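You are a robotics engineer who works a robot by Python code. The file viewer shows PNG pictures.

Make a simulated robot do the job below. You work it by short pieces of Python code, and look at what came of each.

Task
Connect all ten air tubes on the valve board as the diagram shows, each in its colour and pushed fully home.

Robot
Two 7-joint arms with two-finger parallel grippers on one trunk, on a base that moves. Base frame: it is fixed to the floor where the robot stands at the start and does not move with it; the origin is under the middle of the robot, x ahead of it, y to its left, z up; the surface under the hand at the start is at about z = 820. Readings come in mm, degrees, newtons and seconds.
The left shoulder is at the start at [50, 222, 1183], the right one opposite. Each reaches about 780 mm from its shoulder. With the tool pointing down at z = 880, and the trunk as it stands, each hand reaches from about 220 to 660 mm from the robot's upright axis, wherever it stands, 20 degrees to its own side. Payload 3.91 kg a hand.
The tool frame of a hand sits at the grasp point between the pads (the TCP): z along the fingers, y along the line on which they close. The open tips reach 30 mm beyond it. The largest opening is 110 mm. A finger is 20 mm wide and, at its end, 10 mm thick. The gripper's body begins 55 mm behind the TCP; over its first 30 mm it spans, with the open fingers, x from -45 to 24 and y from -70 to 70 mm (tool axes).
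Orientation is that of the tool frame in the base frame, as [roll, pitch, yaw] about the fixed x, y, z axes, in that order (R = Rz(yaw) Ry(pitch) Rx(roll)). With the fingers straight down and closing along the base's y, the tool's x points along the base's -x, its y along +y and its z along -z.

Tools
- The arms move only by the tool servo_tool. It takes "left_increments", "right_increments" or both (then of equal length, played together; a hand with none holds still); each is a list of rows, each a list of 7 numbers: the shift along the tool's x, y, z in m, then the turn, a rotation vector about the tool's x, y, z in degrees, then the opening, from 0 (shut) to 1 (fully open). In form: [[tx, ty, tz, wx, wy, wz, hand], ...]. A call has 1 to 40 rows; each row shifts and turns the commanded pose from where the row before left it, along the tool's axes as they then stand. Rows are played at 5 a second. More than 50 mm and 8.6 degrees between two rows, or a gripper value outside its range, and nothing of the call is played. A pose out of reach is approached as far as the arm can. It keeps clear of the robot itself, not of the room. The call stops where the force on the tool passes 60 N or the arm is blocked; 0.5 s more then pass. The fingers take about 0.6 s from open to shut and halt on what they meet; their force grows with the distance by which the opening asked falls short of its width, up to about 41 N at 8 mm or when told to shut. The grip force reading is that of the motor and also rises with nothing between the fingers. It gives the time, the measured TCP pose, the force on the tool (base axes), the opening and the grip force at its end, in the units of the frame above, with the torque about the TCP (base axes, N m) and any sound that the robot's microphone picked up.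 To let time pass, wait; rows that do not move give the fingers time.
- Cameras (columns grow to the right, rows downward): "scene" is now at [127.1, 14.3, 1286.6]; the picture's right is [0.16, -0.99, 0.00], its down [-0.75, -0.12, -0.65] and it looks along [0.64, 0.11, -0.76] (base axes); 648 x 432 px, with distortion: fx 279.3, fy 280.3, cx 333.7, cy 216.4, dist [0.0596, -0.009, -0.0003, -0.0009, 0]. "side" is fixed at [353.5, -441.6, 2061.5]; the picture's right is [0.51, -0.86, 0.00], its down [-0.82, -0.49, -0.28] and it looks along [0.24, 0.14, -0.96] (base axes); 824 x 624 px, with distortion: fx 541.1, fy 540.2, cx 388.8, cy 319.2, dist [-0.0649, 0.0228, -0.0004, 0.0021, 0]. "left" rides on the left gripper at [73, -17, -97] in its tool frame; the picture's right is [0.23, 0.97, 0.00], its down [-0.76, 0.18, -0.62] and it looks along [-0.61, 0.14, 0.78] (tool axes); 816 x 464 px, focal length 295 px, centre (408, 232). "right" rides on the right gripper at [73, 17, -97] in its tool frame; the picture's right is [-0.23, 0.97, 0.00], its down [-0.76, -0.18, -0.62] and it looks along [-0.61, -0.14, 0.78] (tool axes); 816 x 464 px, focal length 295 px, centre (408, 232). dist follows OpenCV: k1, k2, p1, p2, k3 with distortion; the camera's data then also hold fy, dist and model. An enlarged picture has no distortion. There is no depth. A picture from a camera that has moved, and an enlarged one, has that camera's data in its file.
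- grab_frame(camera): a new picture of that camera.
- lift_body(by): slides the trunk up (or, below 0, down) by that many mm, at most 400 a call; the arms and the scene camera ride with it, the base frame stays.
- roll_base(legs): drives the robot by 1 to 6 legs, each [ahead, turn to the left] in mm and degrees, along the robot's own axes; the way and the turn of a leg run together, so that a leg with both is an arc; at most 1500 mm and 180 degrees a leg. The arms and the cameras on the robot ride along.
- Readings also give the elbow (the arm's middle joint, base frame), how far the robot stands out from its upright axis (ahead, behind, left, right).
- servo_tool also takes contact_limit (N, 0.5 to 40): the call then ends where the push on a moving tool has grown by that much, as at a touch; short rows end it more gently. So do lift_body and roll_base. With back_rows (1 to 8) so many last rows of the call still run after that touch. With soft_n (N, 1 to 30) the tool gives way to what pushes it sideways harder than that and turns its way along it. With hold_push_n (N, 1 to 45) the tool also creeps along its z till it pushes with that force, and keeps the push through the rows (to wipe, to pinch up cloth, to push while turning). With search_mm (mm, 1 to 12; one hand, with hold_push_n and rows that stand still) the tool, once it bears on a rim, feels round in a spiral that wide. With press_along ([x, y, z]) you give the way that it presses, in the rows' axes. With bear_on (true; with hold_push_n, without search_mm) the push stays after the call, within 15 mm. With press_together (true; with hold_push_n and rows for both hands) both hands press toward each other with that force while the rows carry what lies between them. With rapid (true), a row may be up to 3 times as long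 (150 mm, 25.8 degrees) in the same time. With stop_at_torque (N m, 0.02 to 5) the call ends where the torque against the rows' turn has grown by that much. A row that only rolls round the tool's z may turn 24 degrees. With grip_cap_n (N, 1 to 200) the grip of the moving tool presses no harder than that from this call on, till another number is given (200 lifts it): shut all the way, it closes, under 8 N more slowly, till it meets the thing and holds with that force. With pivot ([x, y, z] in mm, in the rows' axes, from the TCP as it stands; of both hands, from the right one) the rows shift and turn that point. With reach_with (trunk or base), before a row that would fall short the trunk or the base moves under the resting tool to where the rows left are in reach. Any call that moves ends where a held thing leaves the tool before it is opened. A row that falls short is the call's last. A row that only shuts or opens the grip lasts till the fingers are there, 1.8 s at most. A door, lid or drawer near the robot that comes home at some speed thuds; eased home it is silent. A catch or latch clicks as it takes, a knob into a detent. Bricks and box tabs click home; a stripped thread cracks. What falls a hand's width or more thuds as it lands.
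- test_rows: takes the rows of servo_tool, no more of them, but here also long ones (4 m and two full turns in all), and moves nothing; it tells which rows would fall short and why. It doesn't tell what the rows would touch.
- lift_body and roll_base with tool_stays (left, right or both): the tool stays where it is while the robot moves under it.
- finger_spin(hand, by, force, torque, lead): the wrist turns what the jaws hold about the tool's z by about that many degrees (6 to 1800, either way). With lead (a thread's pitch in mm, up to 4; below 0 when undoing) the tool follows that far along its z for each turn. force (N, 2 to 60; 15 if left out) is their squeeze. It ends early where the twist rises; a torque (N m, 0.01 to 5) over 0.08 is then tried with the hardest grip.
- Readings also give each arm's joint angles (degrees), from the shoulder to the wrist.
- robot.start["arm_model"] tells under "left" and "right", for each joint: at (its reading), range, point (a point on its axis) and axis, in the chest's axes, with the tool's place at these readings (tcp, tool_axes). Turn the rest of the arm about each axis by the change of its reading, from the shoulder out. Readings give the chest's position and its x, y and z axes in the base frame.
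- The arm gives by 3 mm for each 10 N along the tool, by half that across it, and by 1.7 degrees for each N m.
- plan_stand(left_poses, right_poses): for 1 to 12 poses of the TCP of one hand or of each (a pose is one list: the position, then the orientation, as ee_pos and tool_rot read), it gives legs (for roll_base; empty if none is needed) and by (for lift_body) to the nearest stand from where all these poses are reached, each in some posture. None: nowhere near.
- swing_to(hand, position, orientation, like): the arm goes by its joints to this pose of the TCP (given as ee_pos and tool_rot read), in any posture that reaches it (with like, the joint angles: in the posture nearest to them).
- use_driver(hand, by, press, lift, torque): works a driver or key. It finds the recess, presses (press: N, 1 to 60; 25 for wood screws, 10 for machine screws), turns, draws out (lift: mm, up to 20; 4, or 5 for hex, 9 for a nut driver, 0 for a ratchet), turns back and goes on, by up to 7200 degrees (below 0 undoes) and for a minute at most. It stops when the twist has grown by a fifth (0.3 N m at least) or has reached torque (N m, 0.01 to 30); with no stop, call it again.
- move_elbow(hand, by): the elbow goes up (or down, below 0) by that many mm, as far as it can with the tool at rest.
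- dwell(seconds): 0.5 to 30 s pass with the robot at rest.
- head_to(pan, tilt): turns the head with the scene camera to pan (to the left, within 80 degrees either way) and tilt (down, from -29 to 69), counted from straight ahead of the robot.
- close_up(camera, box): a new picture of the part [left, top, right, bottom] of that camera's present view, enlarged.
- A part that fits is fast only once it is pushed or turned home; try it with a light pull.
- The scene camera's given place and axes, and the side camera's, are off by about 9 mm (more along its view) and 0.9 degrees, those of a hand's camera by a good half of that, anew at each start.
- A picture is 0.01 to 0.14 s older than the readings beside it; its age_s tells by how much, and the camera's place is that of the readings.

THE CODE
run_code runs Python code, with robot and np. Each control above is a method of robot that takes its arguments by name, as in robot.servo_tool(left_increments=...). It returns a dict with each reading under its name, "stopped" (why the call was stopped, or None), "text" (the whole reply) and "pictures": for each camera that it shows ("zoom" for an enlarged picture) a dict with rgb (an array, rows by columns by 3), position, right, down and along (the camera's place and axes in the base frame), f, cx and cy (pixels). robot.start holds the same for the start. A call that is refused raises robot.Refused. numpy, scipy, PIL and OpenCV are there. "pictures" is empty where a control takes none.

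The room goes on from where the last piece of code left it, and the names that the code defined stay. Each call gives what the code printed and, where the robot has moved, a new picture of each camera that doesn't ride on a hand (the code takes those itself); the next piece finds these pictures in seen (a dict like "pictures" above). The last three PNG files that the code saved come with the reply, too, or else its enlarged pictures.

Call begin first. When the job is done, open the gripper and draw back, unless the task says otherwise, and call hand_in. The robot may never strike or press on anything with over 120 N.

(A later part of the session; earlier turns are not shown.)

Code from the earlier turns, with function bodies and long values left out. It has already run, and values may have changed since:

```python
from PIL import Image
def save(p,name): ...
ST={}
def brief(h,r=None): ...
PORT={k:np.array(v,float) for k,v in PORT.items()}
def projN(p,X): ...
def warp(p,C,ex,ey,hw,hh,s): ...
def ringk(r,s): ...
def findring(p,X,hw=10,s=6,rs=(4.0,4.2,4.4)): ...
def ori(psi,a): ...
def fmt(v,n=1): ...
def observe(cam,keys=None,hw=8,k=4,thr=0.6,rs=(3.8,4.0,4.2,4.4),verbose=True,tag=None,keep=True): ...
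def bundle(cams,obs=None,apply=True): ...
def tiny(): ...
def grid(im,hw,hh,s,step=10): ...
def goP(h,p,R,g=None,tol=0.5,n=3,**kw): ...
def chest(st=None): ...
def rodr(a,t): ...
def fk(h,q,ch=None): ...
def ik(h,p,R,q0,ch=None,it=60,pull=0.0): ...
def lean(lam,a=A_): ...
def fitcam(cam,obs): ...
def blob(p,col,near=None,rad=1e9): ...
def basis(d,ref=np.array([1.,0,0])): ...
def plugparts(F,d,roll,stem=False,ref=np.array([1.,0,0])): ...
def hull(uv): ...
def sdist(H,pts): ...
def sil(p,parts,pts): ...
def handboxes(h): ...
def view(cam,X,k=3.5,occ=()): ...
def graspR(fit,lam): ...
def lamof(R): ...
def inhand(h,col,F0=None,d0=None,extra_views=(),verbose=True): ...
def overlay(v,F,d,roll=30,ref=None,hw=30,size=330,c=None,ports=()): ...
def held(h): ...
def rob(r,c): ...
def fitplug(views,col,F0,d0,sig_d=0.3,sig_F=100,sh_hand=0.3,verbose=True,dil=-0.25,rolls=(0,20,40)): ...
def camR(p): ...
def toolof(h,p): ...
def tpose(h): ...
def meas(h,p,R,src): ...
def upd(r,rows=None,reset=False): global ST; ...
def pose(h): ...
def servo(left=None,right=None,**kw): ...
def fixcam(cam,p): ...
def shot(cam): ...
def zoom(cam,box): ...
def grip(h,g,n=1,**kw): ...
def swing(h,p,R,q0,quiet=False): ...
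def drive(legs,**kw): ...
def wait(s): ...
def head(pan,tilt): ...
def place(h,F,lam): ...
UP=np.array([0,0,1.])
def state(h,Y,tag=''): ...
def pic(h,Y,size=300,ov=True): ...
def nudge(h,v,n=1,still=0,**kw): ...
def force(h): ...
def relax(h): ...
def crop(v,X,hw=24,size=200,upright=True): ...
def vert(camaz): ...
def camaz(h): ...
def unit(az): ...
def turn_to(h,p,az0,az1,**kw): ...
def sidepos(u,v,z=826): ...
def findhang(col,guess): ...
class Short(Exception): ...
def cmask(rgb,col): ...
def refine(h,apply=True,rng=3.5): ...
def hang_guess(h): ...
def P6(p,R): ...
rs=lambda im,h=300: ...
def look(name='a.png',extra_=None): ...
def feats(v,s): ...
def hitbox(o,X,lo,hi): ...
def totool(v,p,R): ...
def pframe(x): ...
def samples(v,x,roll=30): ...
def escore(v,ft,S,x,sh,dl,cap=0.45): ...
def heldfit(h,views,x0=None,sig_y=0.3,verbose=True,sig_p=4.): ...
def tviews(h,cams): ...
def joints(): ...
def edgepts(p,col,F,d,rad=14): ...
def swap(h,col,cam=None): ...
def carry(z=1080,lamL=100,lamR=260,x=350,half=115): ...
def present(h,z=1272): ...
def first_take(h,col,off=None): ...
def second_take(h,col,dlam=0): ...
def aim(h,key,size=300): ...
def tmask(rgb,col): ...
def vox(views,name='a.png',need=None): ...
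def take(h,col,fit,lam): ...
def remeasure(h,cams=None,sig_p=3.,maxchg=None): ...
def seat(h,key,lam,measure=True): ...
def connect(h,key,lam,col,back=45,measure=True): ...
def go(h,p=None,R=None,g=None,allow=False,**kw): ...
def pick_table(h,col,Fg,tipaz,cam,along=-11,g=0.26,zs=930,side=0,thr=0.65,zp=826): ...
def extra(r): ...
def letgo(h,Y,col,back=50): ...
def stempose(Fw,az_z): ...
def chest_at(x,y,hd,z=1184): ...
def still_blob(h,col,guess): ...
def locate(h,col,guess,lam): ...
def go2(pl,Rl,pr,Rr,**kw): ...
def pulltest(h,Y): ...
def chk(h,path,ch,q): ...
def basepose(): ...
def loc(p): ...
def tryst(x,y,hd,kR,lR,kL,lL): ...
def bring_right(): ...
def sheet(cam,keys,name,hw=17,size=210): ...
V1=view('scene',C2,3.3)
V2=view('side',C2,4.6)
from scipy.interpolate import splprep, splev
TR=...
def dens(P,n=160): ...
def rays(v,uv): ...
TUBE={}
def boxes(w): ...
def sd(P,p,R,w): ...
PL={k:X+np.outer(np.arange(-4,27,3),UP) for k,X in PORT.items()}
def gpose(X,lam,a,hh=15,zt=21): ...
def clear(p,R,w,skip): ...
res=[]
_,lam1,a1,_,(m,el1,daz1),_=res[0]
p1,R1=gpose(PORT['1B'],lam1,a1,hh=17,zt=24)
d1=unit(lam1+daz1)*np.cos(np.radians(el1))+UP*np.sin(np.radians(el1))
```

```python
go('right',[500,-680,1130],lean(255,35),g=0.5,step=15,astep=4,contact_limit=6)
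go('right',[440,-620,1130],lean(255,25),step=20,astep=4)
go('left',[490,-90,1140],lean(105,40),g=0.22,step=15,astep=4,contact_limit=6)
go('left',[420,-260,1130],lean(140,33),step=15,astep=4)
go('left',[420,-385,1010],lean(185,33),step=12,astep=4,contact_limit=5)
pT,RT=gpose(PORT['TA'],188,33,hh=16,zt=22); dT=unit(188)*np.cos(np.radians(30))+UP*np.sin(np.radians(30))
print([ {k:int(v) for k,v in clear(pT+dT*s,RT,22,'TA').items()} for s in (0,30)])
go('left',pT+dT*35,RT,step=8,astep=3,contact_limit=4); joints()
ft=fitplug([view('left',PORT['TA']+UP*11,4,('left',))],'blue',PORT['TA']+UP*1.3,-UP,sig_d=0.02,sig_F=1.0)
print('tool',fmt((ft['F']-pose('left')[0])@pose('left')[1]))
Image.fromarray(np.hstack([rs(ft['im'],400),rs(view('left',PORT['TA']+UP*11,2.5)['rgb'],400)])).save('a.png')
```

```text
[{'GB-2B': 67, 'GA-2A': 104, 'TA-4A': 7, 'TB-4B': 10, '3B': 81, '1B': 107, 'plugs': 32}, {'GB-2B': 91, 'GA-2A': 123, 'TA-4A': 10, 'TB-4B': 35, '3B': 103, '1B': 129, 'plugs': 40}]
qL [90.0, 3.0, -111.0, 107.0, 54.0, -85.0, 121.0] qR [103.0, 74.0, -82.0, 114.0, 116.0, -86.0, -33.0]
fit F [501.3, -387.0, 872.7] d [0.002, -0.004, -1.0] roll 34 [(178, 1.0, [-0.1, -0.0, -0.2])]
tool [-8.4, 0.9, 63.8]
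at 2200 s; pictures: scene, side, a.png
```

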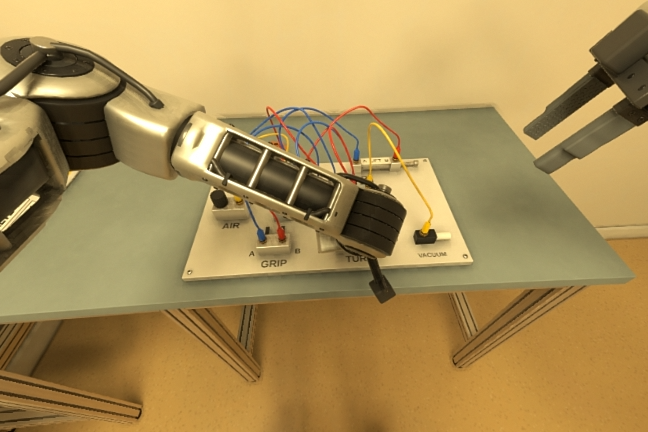

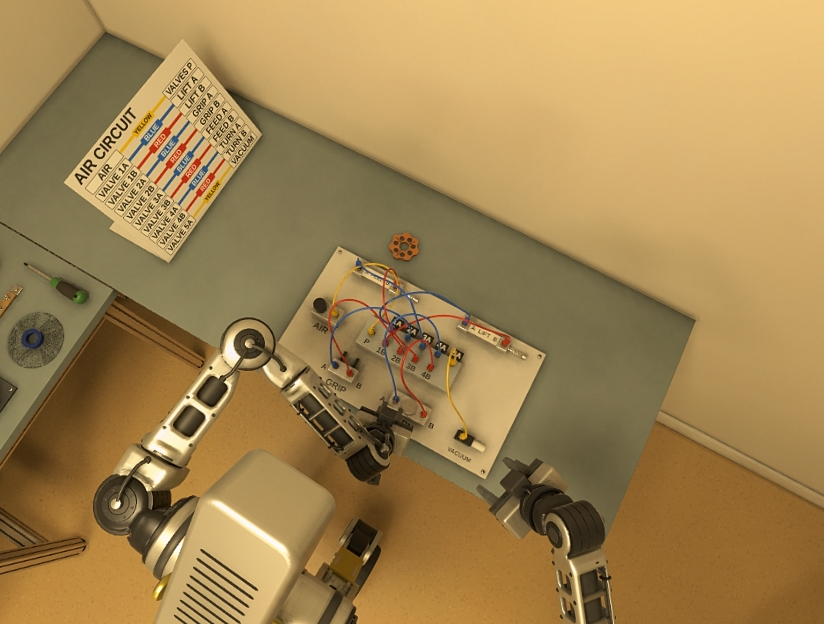

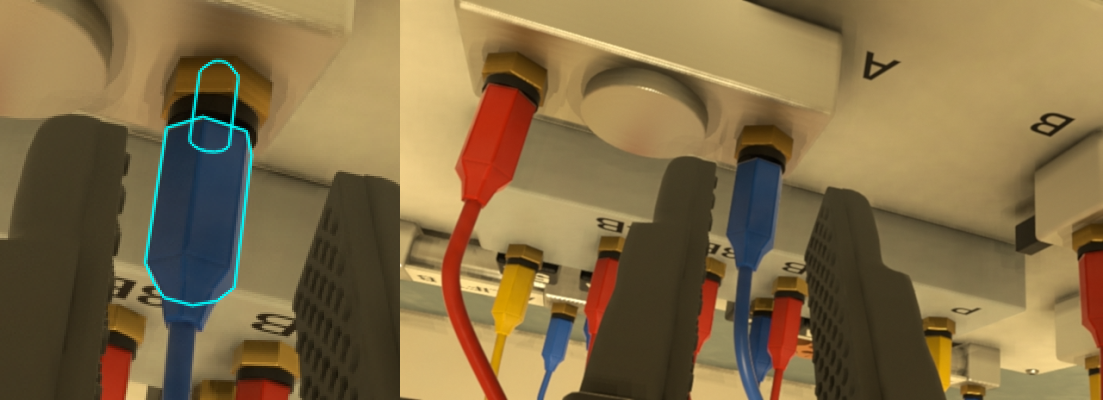

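```python
for lam in (146,176,190,198,205):
    for a in (33,40):
        p,R=gpose(PORT['TA'],lam,a,hh=16,zt=22); print(lam,a,{k:int(v) for k,v in clear(p,R,20,'TA').items()})
```

```text
146 33 {'GB-2B': 27, 'GA-2A': 67, 'TA-4A': 2, 'TB-4B': 25, '3B': 74, '1B': 89, 'plugs': 37}
146 40 {'GB-2B': 25, 'GA-2A': 62, 'TA-4A': 2, 'TB-4B': 36, '3B': 74, '1B': 95, 'plugs': 34}
176 33 {'GB-2B': 57, 'GA-2A': 95, 'TA-4A': 5, 'TB-4B': 14, '3B': 82, '1B': 106, 'plugs': 35}
176 40 {'GB-2B': 59, 'GA-2A': 95, 'TA-4A': 5, 'TB-4B': 25, '3B': 82, '1B': 106, 'plugs': 35}
190 33 {'GB-2B': 69, 'GA-2A': 106, 'TA-4A': 7, 'TB-4B': 10, '3B': 81, '1B': 108, 'plugs': 32}
190 40 {'GB-2B': 74, 'GA-2A': 109, 'TA-4A': 7, 'TB-4B': 19, '3B': 80, '1B': 108, 'plugs': 32}
198 33 {'GB-2B': 78, 'GA-2A': 113, 'TA-4A': 7, 'TB-4B': 7, '3B': 78, '1B': 110, 'plugs': 30}
198 40 {'GB-2B': 83, 'GA-2A': 117, 'TA-4A': 7, 'TB-4B': 15, '3B': 78, '1B': 110, 'plugs': 30}
205 33 {'GB-2B': 85, 'GA-2A': 120, 'TA-4A': 6, 'TB-4B': 6, '3B': 76, '1B': 112, 'plugs': 28}
205 40 {'GB-2B': 88, 'GA-2A': 125, 'TA-4A': 6, 'TB-4B': 12, '3B': 76, '1B': 112, 'plugs': 27}
at 2200 s; pictures: none, as the robot has not moved
```

```python
def heard(r): return [l for l in r['text'].split('\n') if 'heard' in l]
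def presshome(h,fmax=18,dmax=12):
    F=force(h); nudge(h,np.array([F[0],F[1],0])*0.15,still=3); print('gripped',ST[h+'_gripper_width'],fmt(force(h)))
    tot=0
    while tot<dmax:
        F=force(h); dz=float(np.clip((fmax+1-F[2])*0.25,0.8,2.0)); r=nudge(h,np.array([F[0]*.06,F[1]*.06,-dz]),n=2,still=3); tot+=dz
        F=force(h); print('  %.1f'%tot,'z %.1f'%pose(h)[0][2],fmt(F),heard(r))
        if F[2]>fmax: break
def unload(h,to=5):
    for i in range(4):
        F=force(h)
        if F[2]<to+2 and np.hypot(F[0],F[1])<3: break
        nudge(h,np.array([F[0]*.15,F[1]*.15,max(0,F[2]-to)*0.2]),n=2,still=3)
    print('unloaded',fmt(force(h)))
X=np.r_[ft['F'][:2],PORT['TA'][2]]
pT,RT=gpose(X,205,35,hh=16,zt=22); dT=unit(205)*np.cos(np.radians(20))+UP*np.sin(np.radians(20))
go('left',pT+dT*32,RT,step=8,astep=3,contact_limit=4)
go('left',pT+dT*8,RT,step=5,contact_limit=3)
ft=fitplug([view('left',X+UP*11,4,('left',))],'blue',X+UP*1.3,-UP,sig_d=0.02,sig_F=1.0); Ft=(ft['F']-pose('left')[0])@pose('left')[1]; print('tool',fmt(Ft))
go('left',pT+RT[:,1]*Ft[1],RT,step=4,contact_limit=3)
grip('left',0); presshome('left'); unload('left')
grip('left',0.22); a=view('left',X+UP*8,4)['rgb']
p,R=pose('left'); go('left',p+unit(205)*25+UP*3,R,step=5,contact_limit=4); go('left',p+unit(205)*55+UP*14,R,step=8,contact_limit=4)
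Image.fromarray(np.hstack([rs(a,350),crop(view('left',X+UP*4,6),X+UP*4,12,350)])).save('a.png')
```

```text
fit F [501.6, -386.6, 872.5] d [0.003, -0.007, -1.0] roll 34 [(155, 0.97, [-0.0, -0.0, -0.3])]
tool [3.1, 1.1, 40.9]
gripped 10.9 [1.1, -2.8, 0.3]
  2.0 z 903.8 [0.4, -2.3, 5.0] []
  4.0 z 902.4 [-0.6, -1.4, 8.3] []
  6.0 z 901.0 [-2.0, -0.7, 11.5] []
  7.9 z 903.5 [-0.4, 0.8, 15.4] []
  8.8 z 902.6 [0.1, 0.5, 17.5] []
  9.6 z 901.8 [-0.9, 0.5, 20.3] []
unloaded [0.7, -1.5, 4.2]
at 2222 s; pictures: scene, side, a.png
```

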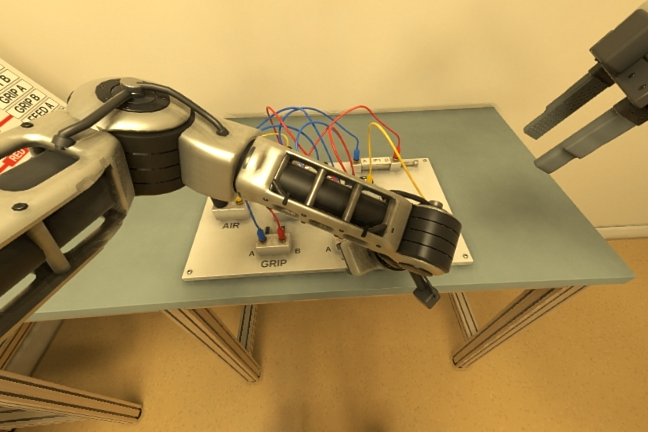

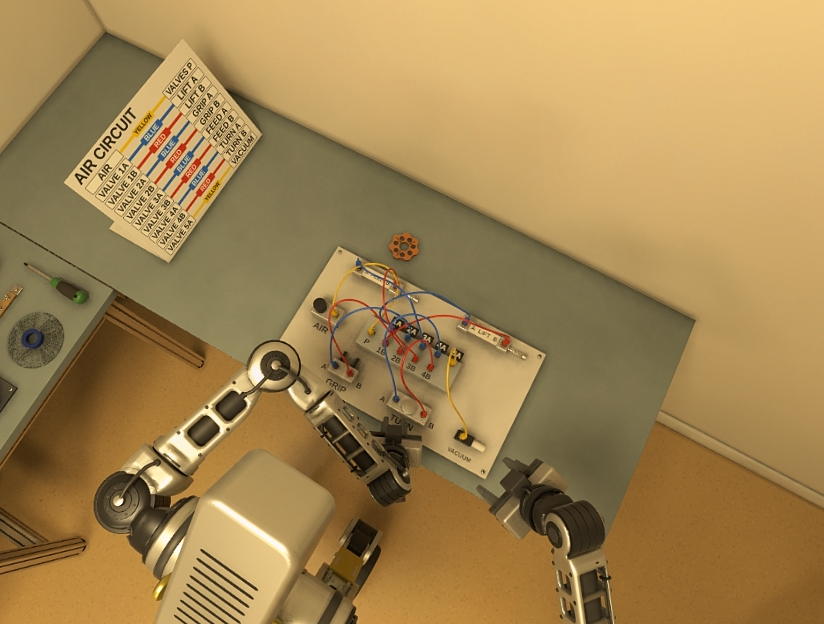

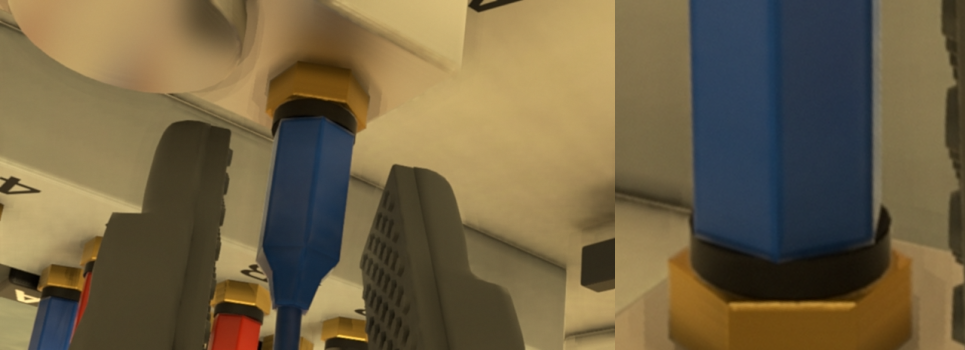

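```python
p,R=pose('left')
go('left',p+[-5,5,60],lean(195,34),step=10,astep=3,contact_limit=4)
lam1,a1=162,33
p1,R1=gpose(PORT['1B']+UP*1.5,lam1,a1,hh=17,zt=23); d1=unit(lam1+20)*np.cos(np.radians(52))+UP*np.sin(np.radians(52))
print([min(int(v) for v in clear(p1+d1*s,R1,22,'1B').values()) for s in range(0,170,15)])
go('left',[440,-335,1040],lean(170,33),g=0.2,step=10,astep=3,contact_limit=4)
go('left',p1+d1*140,R1,step=8,astep=3,contact_limit=3)
go('left',p1+d1*60,R1,step=6,contact_limit=3); brief('left')
ft=fitplug([view('left',PORT['1B']+UP*12,5,('left',))],'red',PORT['1B']+UP*2.6,-UP,sig_d=0.02,sig_F=1.0); Ft=(ft['F']-pose('left')[0])@pose('left')[1]; print('tool',fmt(Ft))
look(extra_=np.hstack([rs(ft['im'],300),rs(view('left',PORT['1B']+UP*12,2.5)['rgb'],300)]))
```

```text
[-6, -3, -1, -1, 1, 6, 5, 14, 28, 42, 53, 56]
left pos [548.0, -299.6, 959.9] rot [-180.0, 33.1, 161.6] F [-0.5, -0.1, -0.2] w 21.7 gf 0.1 stop None
fit F [596.3, -303.5, 878.2] d [0.003, 0.007, -1.0] roll 4 [(150, 0.97, [-0.0, 0.0, -0.2])]
tool [5.2, 12.7, 94.0]
at 2236 s; pictures: scene, side, a.png
```

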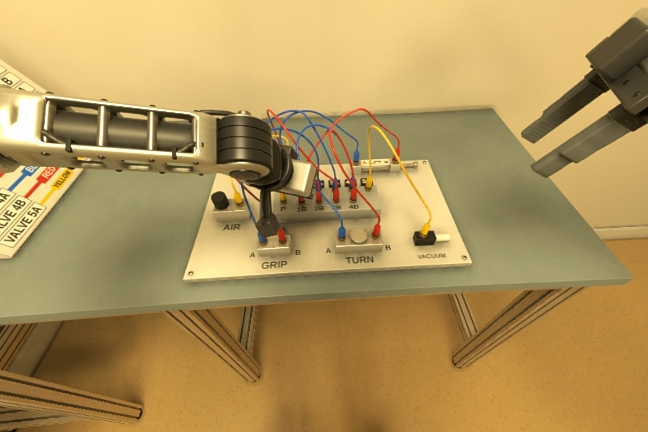

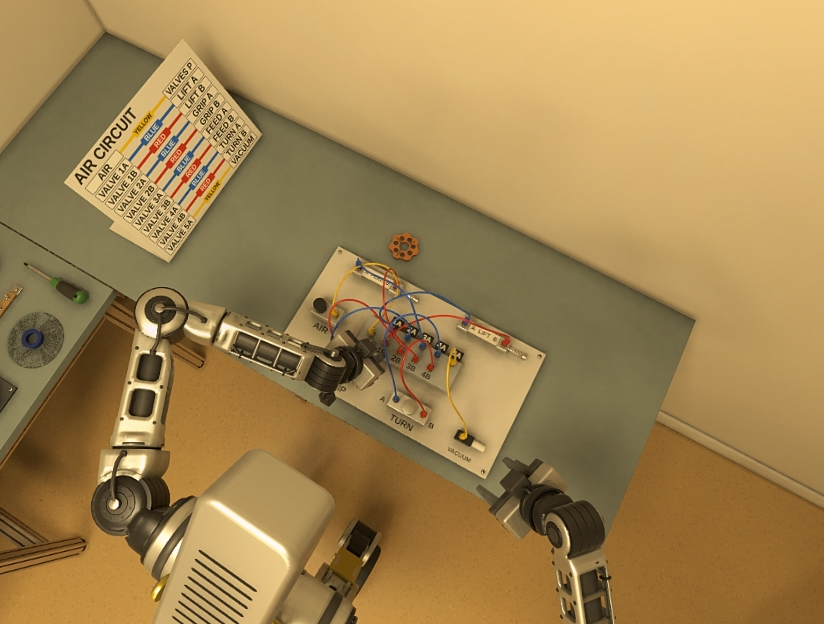

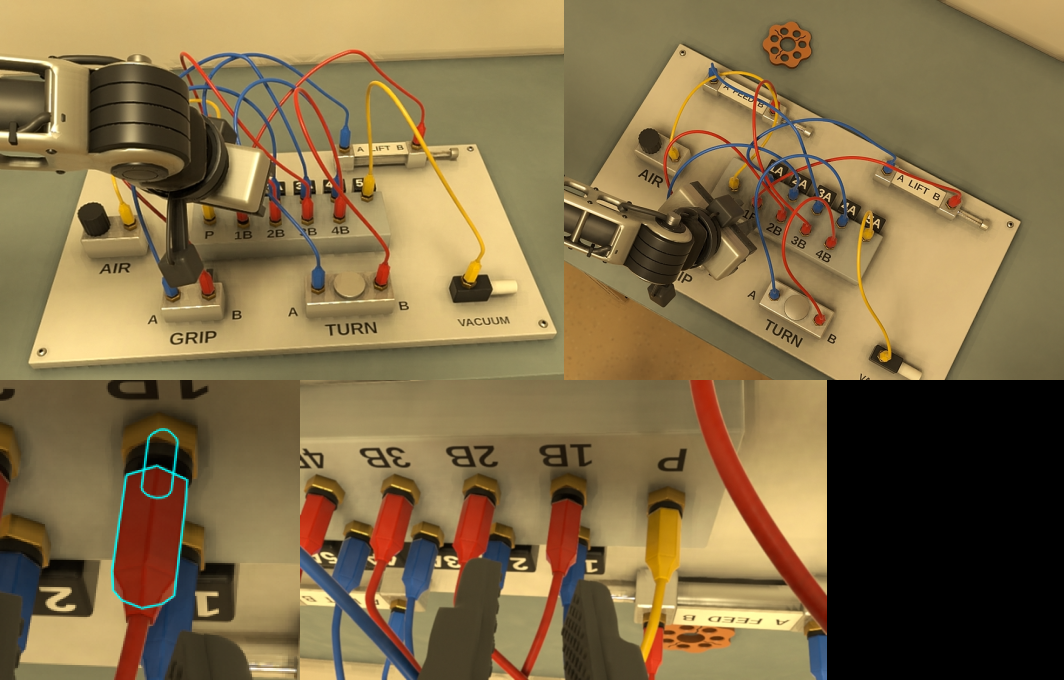

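```python
lam1,a1=170,35
X=np.r_[ft['F'][:2],PORT['1B'][2]+1.5]
p1,R1=gpose(X,lam1,a1,hh=17,zt=23); d1=unit(lam1)*np.cos(np.radians(48))+UP*np.sin(np.radians(48))
for s in (0,15,30,45): print(s,{k:int(v) for k,v in clear(p1+d1*s,R1,22,'1B').items()})
go('left',p1+d1*36,R1,step=5,astep=2,contact_limit=3)
go('left',p1+d1*10,R1,step=4,contact_limit=3); brief('left')
ft=fitplug([view('left',X+UP*11,4,('left',))],'red',X+UP*1.2,-UP,sig_d=0.02,sig_F=1.0); Ft=(ft['F']-pose('left')[0])@pose('left')[1]; print('tool',fmt(Ft))
look(extra_=np.hstack([rs(ft['im'],300),rs(view('left',PORT['1B']+UP*12,2.5)['rgb'],300)]))
```

```text
0 {'GB-2B': -5, 'GA-2A': 3, 'TA-4A': -8, 'TB-4B': 20, '3B': 13, 'plugs': 10}
15 {'GB-2B': -6, 'GA-2A': 3, 'TA-4A': 1, 'TB-4B': 21, '3B': 23, 'plugs': 11}
30 {'GB-2B': -7, 'GA-2A': 2, 'TA-4A': 6, 'TB-4B': 22, '3B': 34, 'plugs': 18}
45 {'GB-2B': 2, 'GA-2A': 7, 'TA-4A': 7, 'TB-4B': 23, '3B': 43, 'plugs': 30}
left pos [577.2, -300.9, 919.3] rot [-179.9, 34.7, 170.2] F [0.4, 0.4, 0.6] w 21.7 gf 0.0 stop None
fit F [596.6, -303.3, 877.7] d [0.001, 0.017, -1.0] roll 56 [(154, 0.97, [-0.0, 0.1, -0.3])]
tool [7.8, 0.8, 45.8]
at 2240 s; pictures: scene, side, a.png
```

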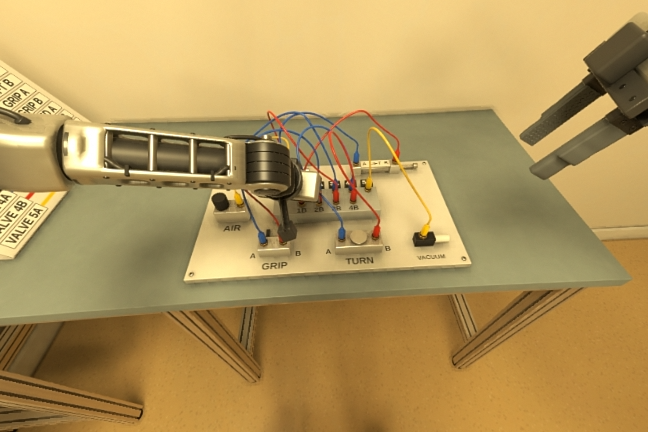

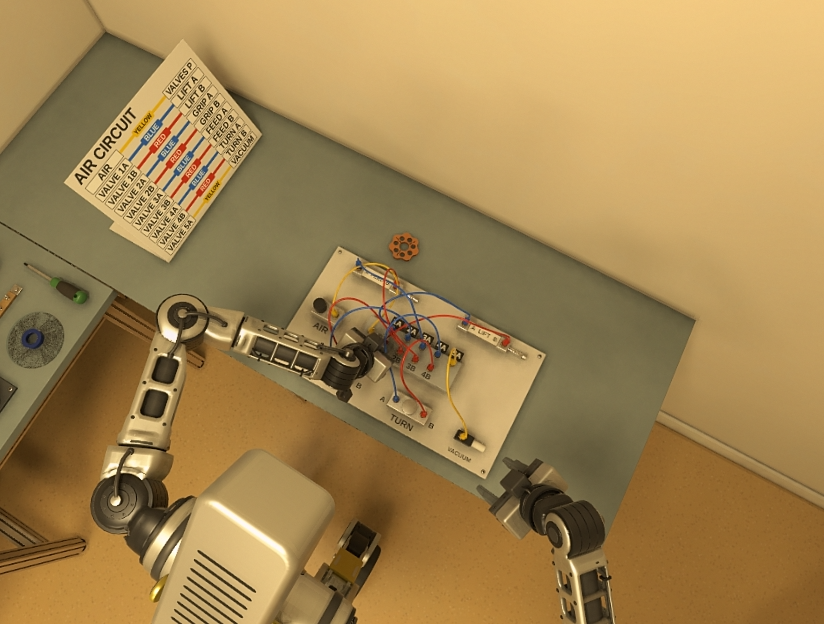

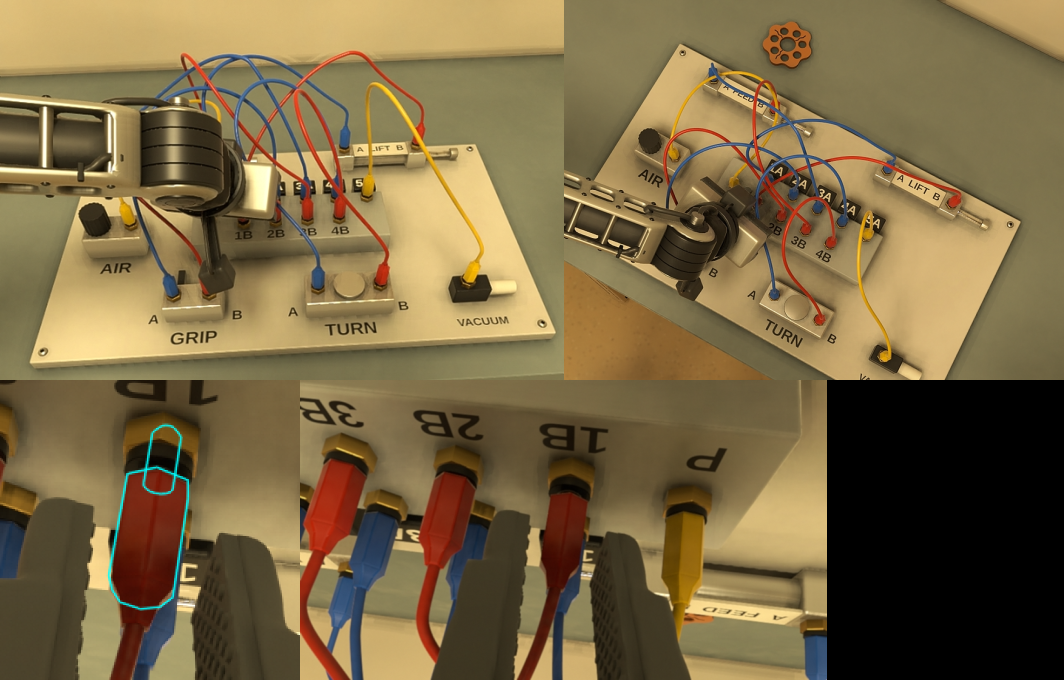

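```python
go('left',p1+R1[:,1]*0.6+R1[:,2]*2,R1,step=4,contact_limit=3)
grip('left',0); print(ST['left_gripper_width'],fmt(force('left')),ST.get('left_torque'))
a=view('left',X+UP*6,5)['rgb']
presshome('left',fmax=20,dmax=14)
b=view('left',X+UP*6,5)['rgb']
unload('left',to=3)
Image.fromarray(np.hstack([rs(a,330),rs(b,330)])).save('a.png')
```

```text
10.9 [-0.2, -1.4, 0.2] None
gripped 10.9 [-0.3, -3.0, -0.5]
  2.0 z 910.4 [-0.8, -1.9, 3.1] []
  4.0 z 909.1 [-2.4, -0.7, 7.9] []
  6.0 z 911.1 [-0.2, 0.0, 8.5] []
  8.0 z 909.0 [-2.2, -1.7, 9.7] []
  10.0 z 907.7 [-2.9, 0.4, 13.2] []
  11.9 z 906.6 [-3.8, 1.2, 15.9] []
  13.2 z 905.3 [-4.6, 1.9, 19.3] []
  14.0 z 904.5 [-3.2, 0.9, 19.8] []
unloaded [1.8, -1.3, 5.7]
at 2256 s; pictures: scene, side, a.png
```

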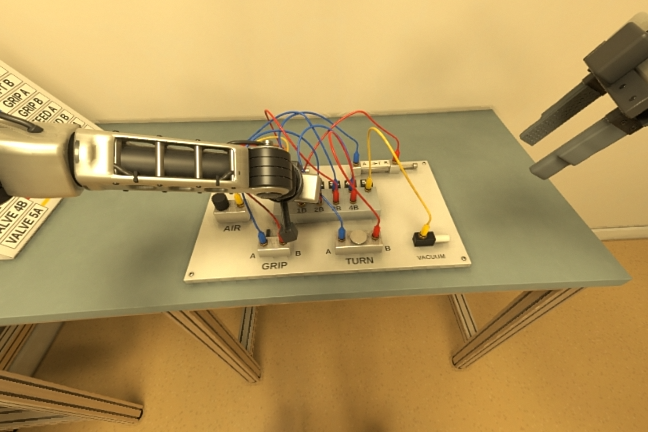

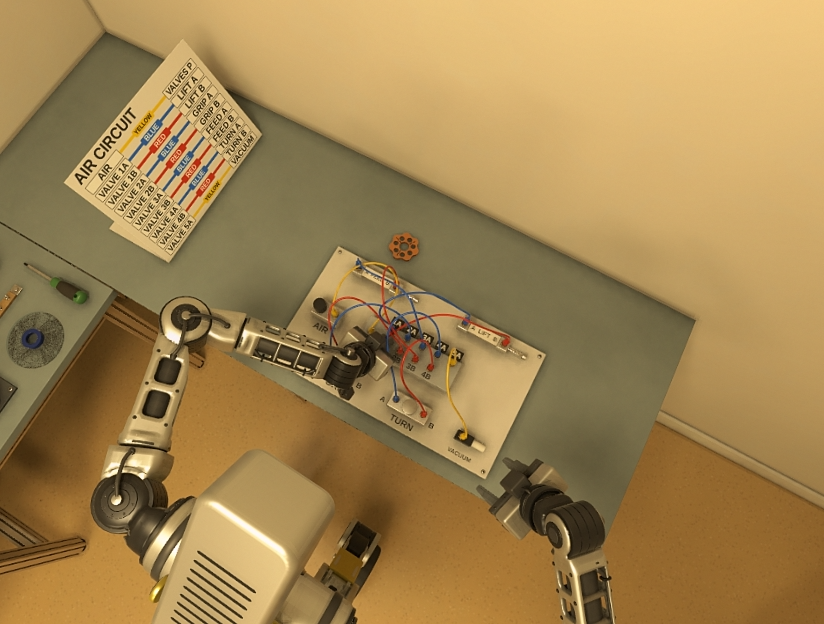

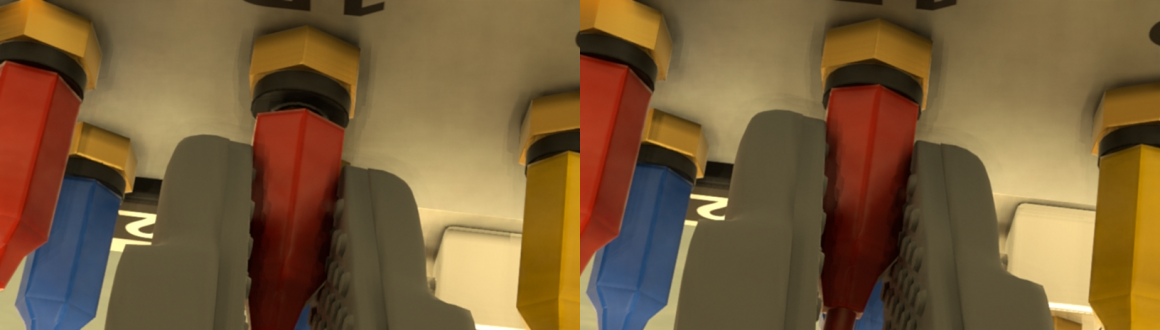

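```python
ims=[]
for i in range(6):
    F=force('left'); r=nudge('left',np.array([F[0]*.1,F[1]*.1,1.4]),n=2,still=3); F=force('left'); print(fmt(F),heard(r))
    if F[2]<-4: ims.append(rs(view('left',X+UP*3,6)['rgb'][60:400,200:620],260))
    if F[2]<-9.5: break
presshome('left',fmax=21,dmax=16)
ims.append(rs(view('left',X+UP*3,6)['rgb'][60:400,200:620],260))
unload('left',to=4)
Image.fromarray(np.hstack(ims)).save('a.png')
```

```text
[1.0, -1.9, 3.0] []
[2.6, -1.0, 2.9] []
[2.1, -1.1, 0.6] []
[1.4, -0.8, -4.2] []
[0.2, -0.2, -4.8] []
[0.9, 0.6, -0.2] []
gripped 10.8 [0.2, 0.1, 2.3]
  2.0 z 916.1 [0.3, 0.6, 3.4] []
  4.0 z 914.8 [-0.5, 1.9, 5.4] []
  6.0 z 913.4 [0.7, 1.0, 6.8] []
  8.0 z 912.3 [0.1, 0.4, 9.2] []
  10.0 z 910.9 [-0.3, 1.7, 12.0] []
  12.0 z 909.1 [1.0, 1.3, 9.9] []
  14.0 z 907.5 [0.4, 1.8, 11.1] []
  16.0 z 906.2 [-0.5, 2.1, 15.1] []
unloaded [1.1, -0.1, 6.5]
at 2277 s; pictures: scene, side, a.png
```

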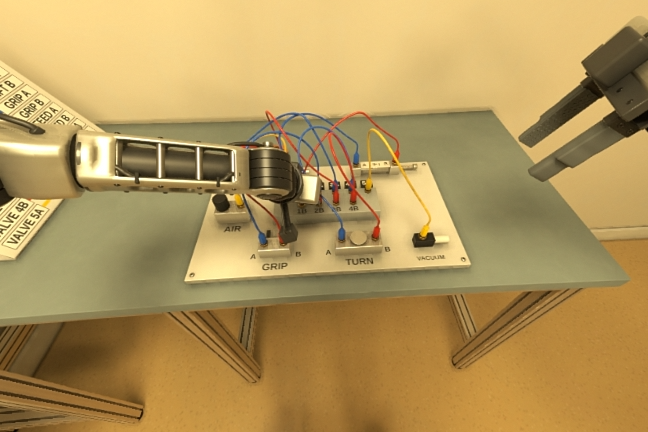

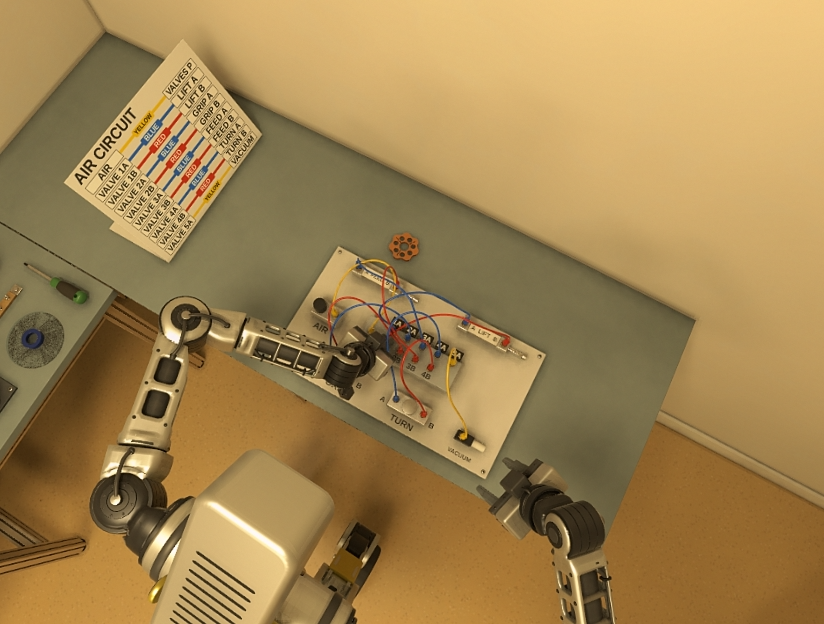

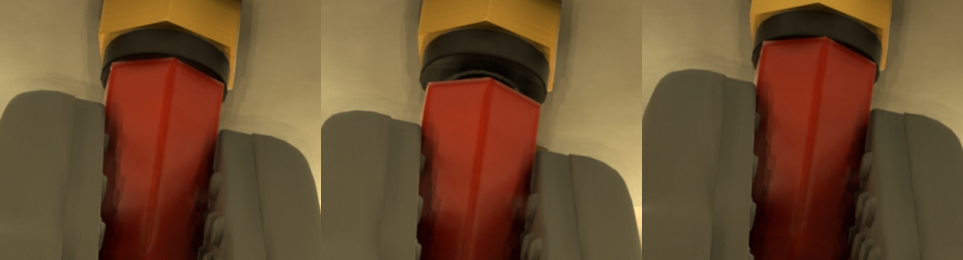

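```python
p,R=pose('left'); dn=[float(x) for x in R.T@(-UP)]
r=servo(left=[[0,0,0,0,0,0,0]]*8,hold_push_n=25,press_along=dn)
print(r['text'][:1500])
save(view('left',X+UP*3,6),'a.png')
```

```text
time: 2278.8
left_ee_pos: [584.0, -301.3, 909.3]
left_tool_rot: [-180.0, 36.1, 169.5]
left_contact_force: [-2.0, 2.6, 25.3]
left_mean force: [-2.16, 2.84, 22.14]
left_moment: [0.1, -0.08, 0.03]
left_gripper_width: 10.8
left_grip_force: 40.8
left_joint angles: [81.5, 27.2, -106.2, 98.4, 41.4, -60.6, 81.0]
left_elbow: [386.9, -23.6, 1155.4]
right_ee_pos: [437.7, -621.5, 1130.1]
right_tool_rot: [180.0, 25.4, -105.4]
right_contact_force: [0.1, 0.0, -0.2]
right_mean force: [0.1, -0.04, -0.02]
right_moment: [0.0, 0.0, 0.01]
right_gripper_width: 54.9
right_grip_force: 0.0
right_joint angles: [98.6, 74.3, -80.1, 114.4, 114.1, -84.6, -33.1]
right_elbow: [195.3, -862.1, 1222.6]
left joints allow a turn about the tool's z of: [280.0, -160.0]
trunk travel left (down, up): [-442.0, 41.0]
robot x, y, heading: [60.7, -354.9, -1.3]
stands out: [549.0, 293.0, 406.0, 568.0]
chest position: [57.7, -355.5, 1202.4]
chest axes: [[0.9997, -0.0253, 0.0025], [0.0253, 0.9997, 0.0], [-0.0025, 0.0001, 1.0]]
head pan, tilt: [0.0, 50.0]
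stops so far: 1, the hardest at 61 N
at 2279 s; pictures: scene, side, a.png
```

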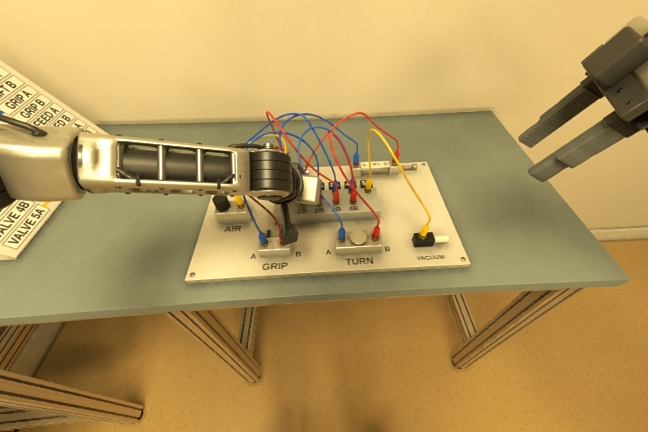

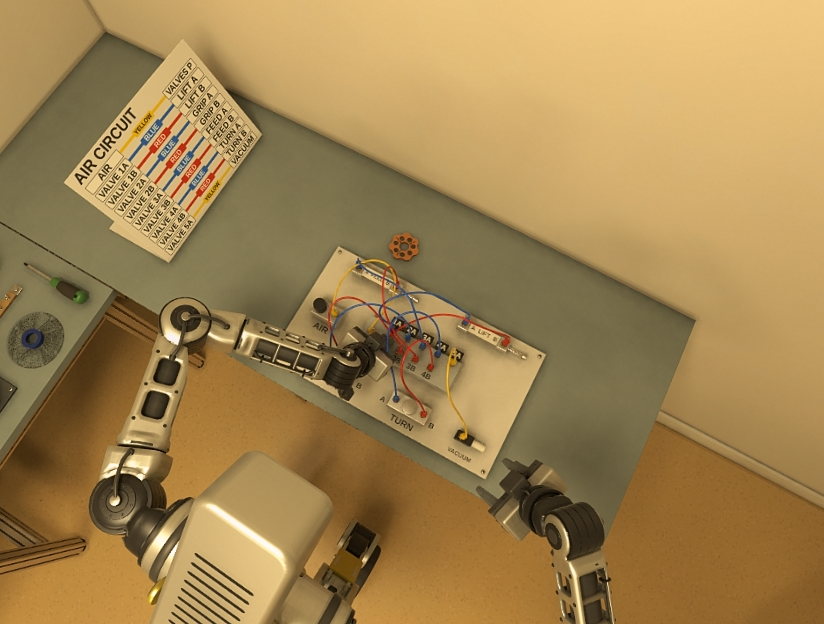

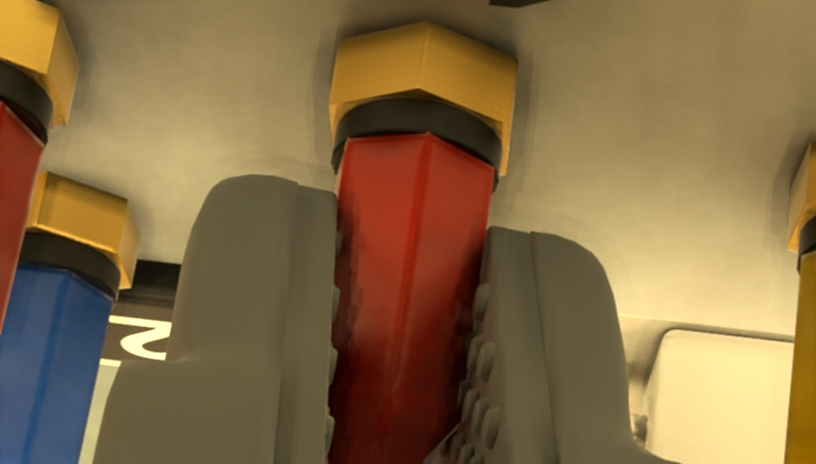

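```python
unload('left',to=0)
def slowpull(h,lim,dist=8,n=24):
    F0=force(h); r=nudge(h,UP*dist,n=n,contact_limit=float(lim)); F=force(h)
    print('from',fmt(F0),'to',fmt(F),'raw z',ST[h+'_ee_pos'][2],r['stopped'],heard(r)); return r
ims=[rs(view('left',X+UP*3,6)['rgb'][60:400,200:620],260)]; print(ST['left_ee_pos'])
r=slowpull('left',7,dist=6,n=20); ims.append(rs(view('left',X+UP*3,6)['rgb'][60:400,200:620],260))
Image.fromarray(np.hstack(ims)).save('a.png')
```

```text
unloaded [-0.4, -2.2, 4.6]
[584.4, -301.3, 909.5]
from [-0.4, -2.2, 4.6] to [1.5, -3.5, -3.0] raw z 909.6 None []
at 2287 s; pictures: scene, side, a.png
```

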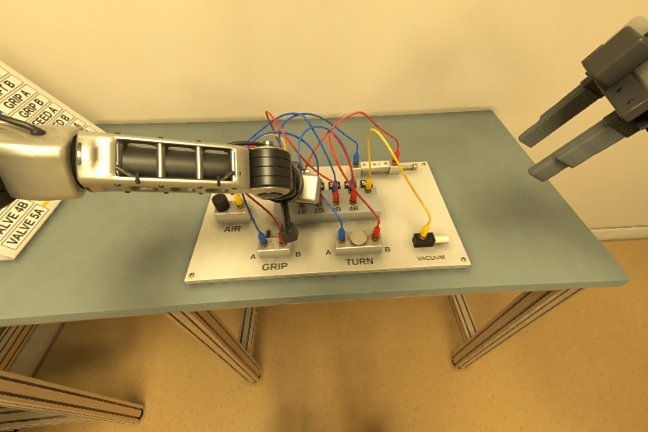

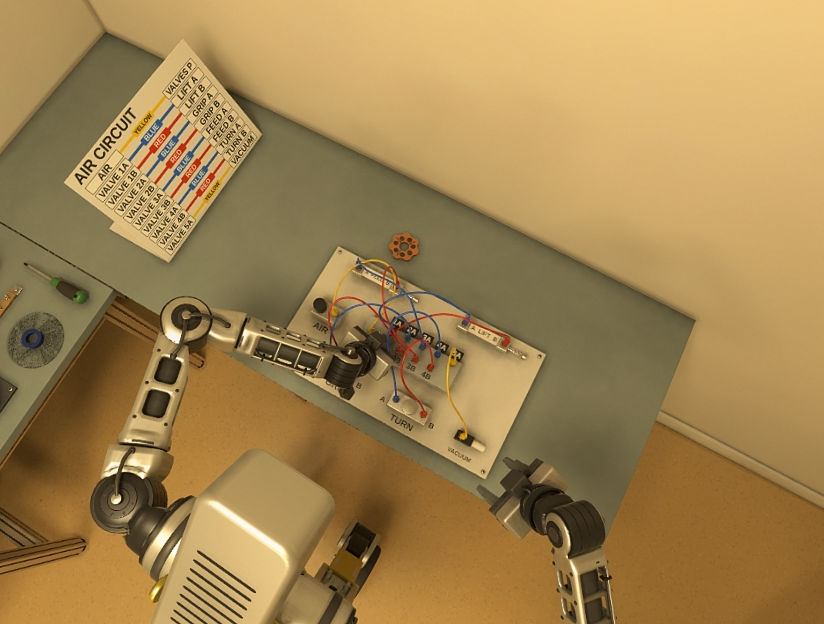

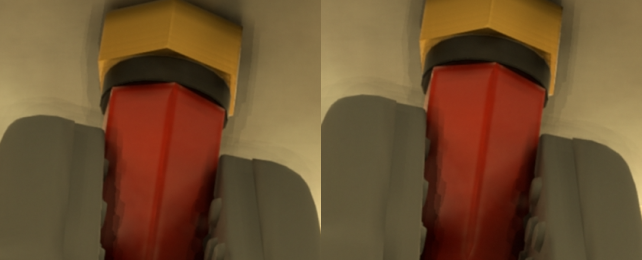

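```python
for i in range(10):
    r=nudge('left',UP*0.8,n=2,still=3); F=force('left'); z=ST['left_ee_pos'][2]; print(fmt(F),ST['left_mean force'],z,heard(r))
    if F[2]<-13 or z>911.8: break
save(view('left',X+UP*3,6),'a.png')
```

```text
[0.7, -3.2, -3.4] [0.25, -3.3, -4.4] 910.1 []
[1.1, -2.6, -6.1] [0.01, -3.15, -4.29] 910.1 []
[2.2, -4.5, -7.1] [2.79, -5.18, -6.72] 910.1 []
[3.7, -4.3, -8.5] [3.15, -4.5, -8.03] 910.1 []
[3.4, -4.0, -9.1] [2.97, -4.2, -9.09] 910.5 []
[2.9, -3.7, -9.7] [2.95, -4.25, -9.3] 910.5 []
[3.3, -4.3, -9.5] [3.03, -4.12, -9.24] 910.9 []
[2.0, -4.3, -8.6] [2.93, -4.33, -9.08] 910.9 []
[1.7, -3.6, -8.9] [1.62, -4.36, -9.3] 911.0 []
[2.6, -3.6, -8.8] [2.73, -3.85, -9.06] 911.8 []
at 2299 s; pictures: scene, side, a.png
```

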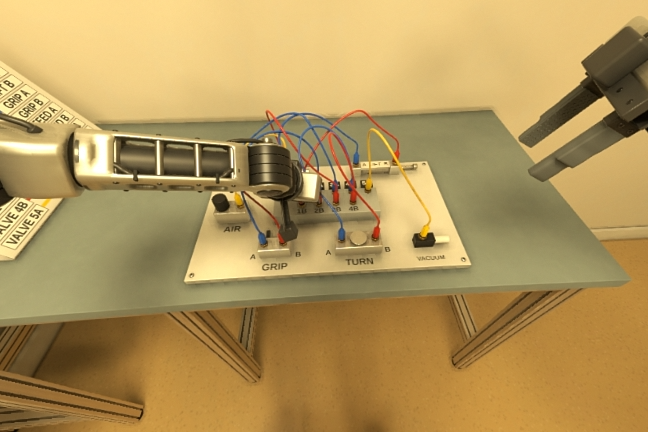

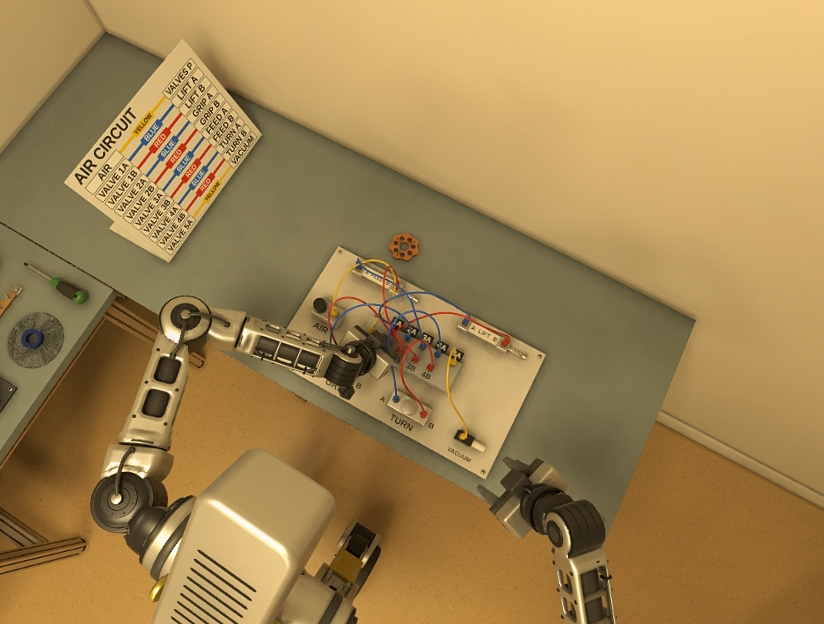

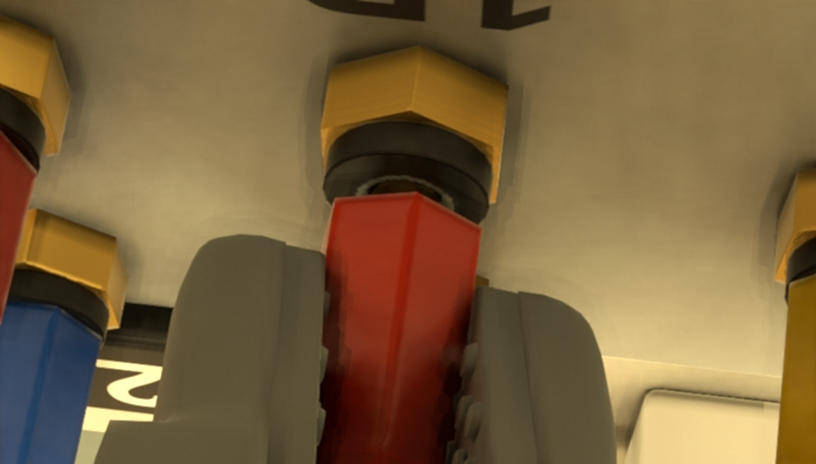

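```python
for i in range(14):
    F=force('left'); r=nudge('left',np.array([F[0]*.08,F[1]*.08,0.8]),n=2,still=2); z=ST['left_ee_pos'][2]; print(ST['left_mean force'],ST['left_ee_pos'],heard(r))
    if heard(r) or z>916.5: break
save(view('left',X+UP*3,6),'a.png')
```

```text
[0.24, -2.74, -3.64] [584.2, -300.7, 916.6] []
at 2300 s; pictures: scene, side, a.png
```

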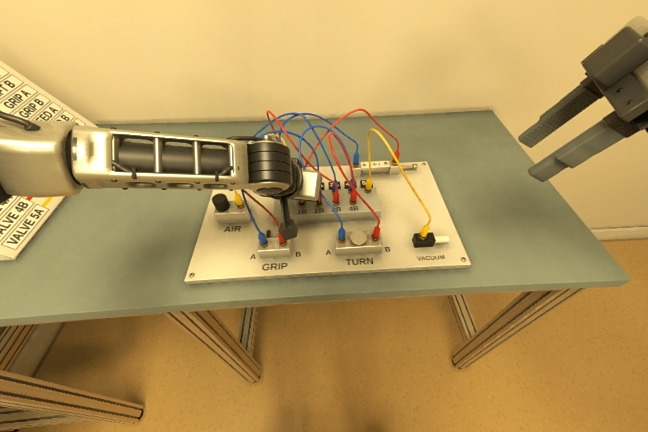

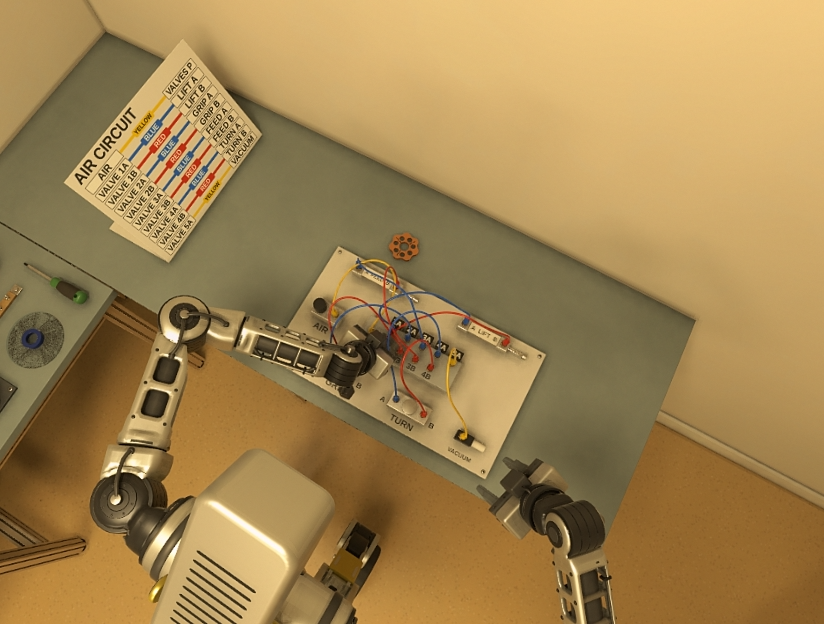

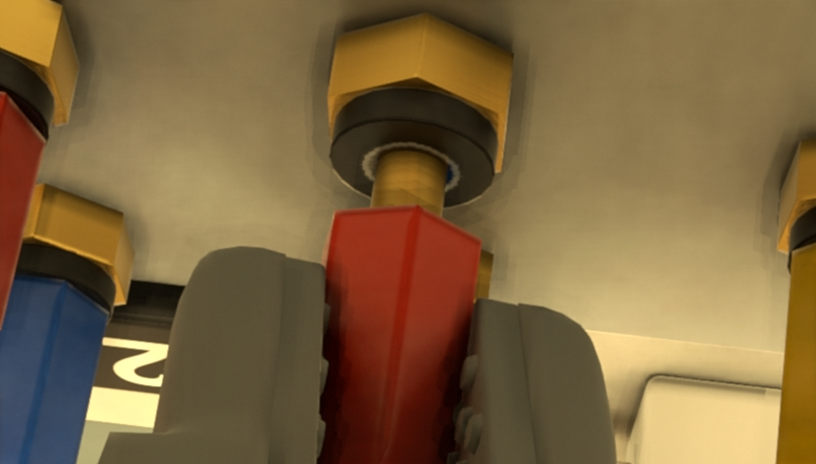

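```python
p,R=pose('left'); dn=[float(x) for x in R.T@(-UP)]
r=servo(left=[[0,0,0,0,0,0,0]]*3,hold_push_n=24,search_mm=3,press_along=dn)
print([l for l in r['text'].split('\n') if 'first touch' in l or 'heard' in l or 'stopped' in l],ST['left_ee_pos'],force('left'))
save(view('left',X+UP*3,6),'a.png')
```

```text
['the left tool went since the first touch: [-2.2, 2.2, -6.1]', 'stopped in row 3 (left hand): it sank and bears again, or is held from two sides; the commanded pose is now the measured one'] [582.6, -300.1, 909.7] [-1.4  0.3  0.8]
at 2311 s; pictures: scene, side, a.png
```

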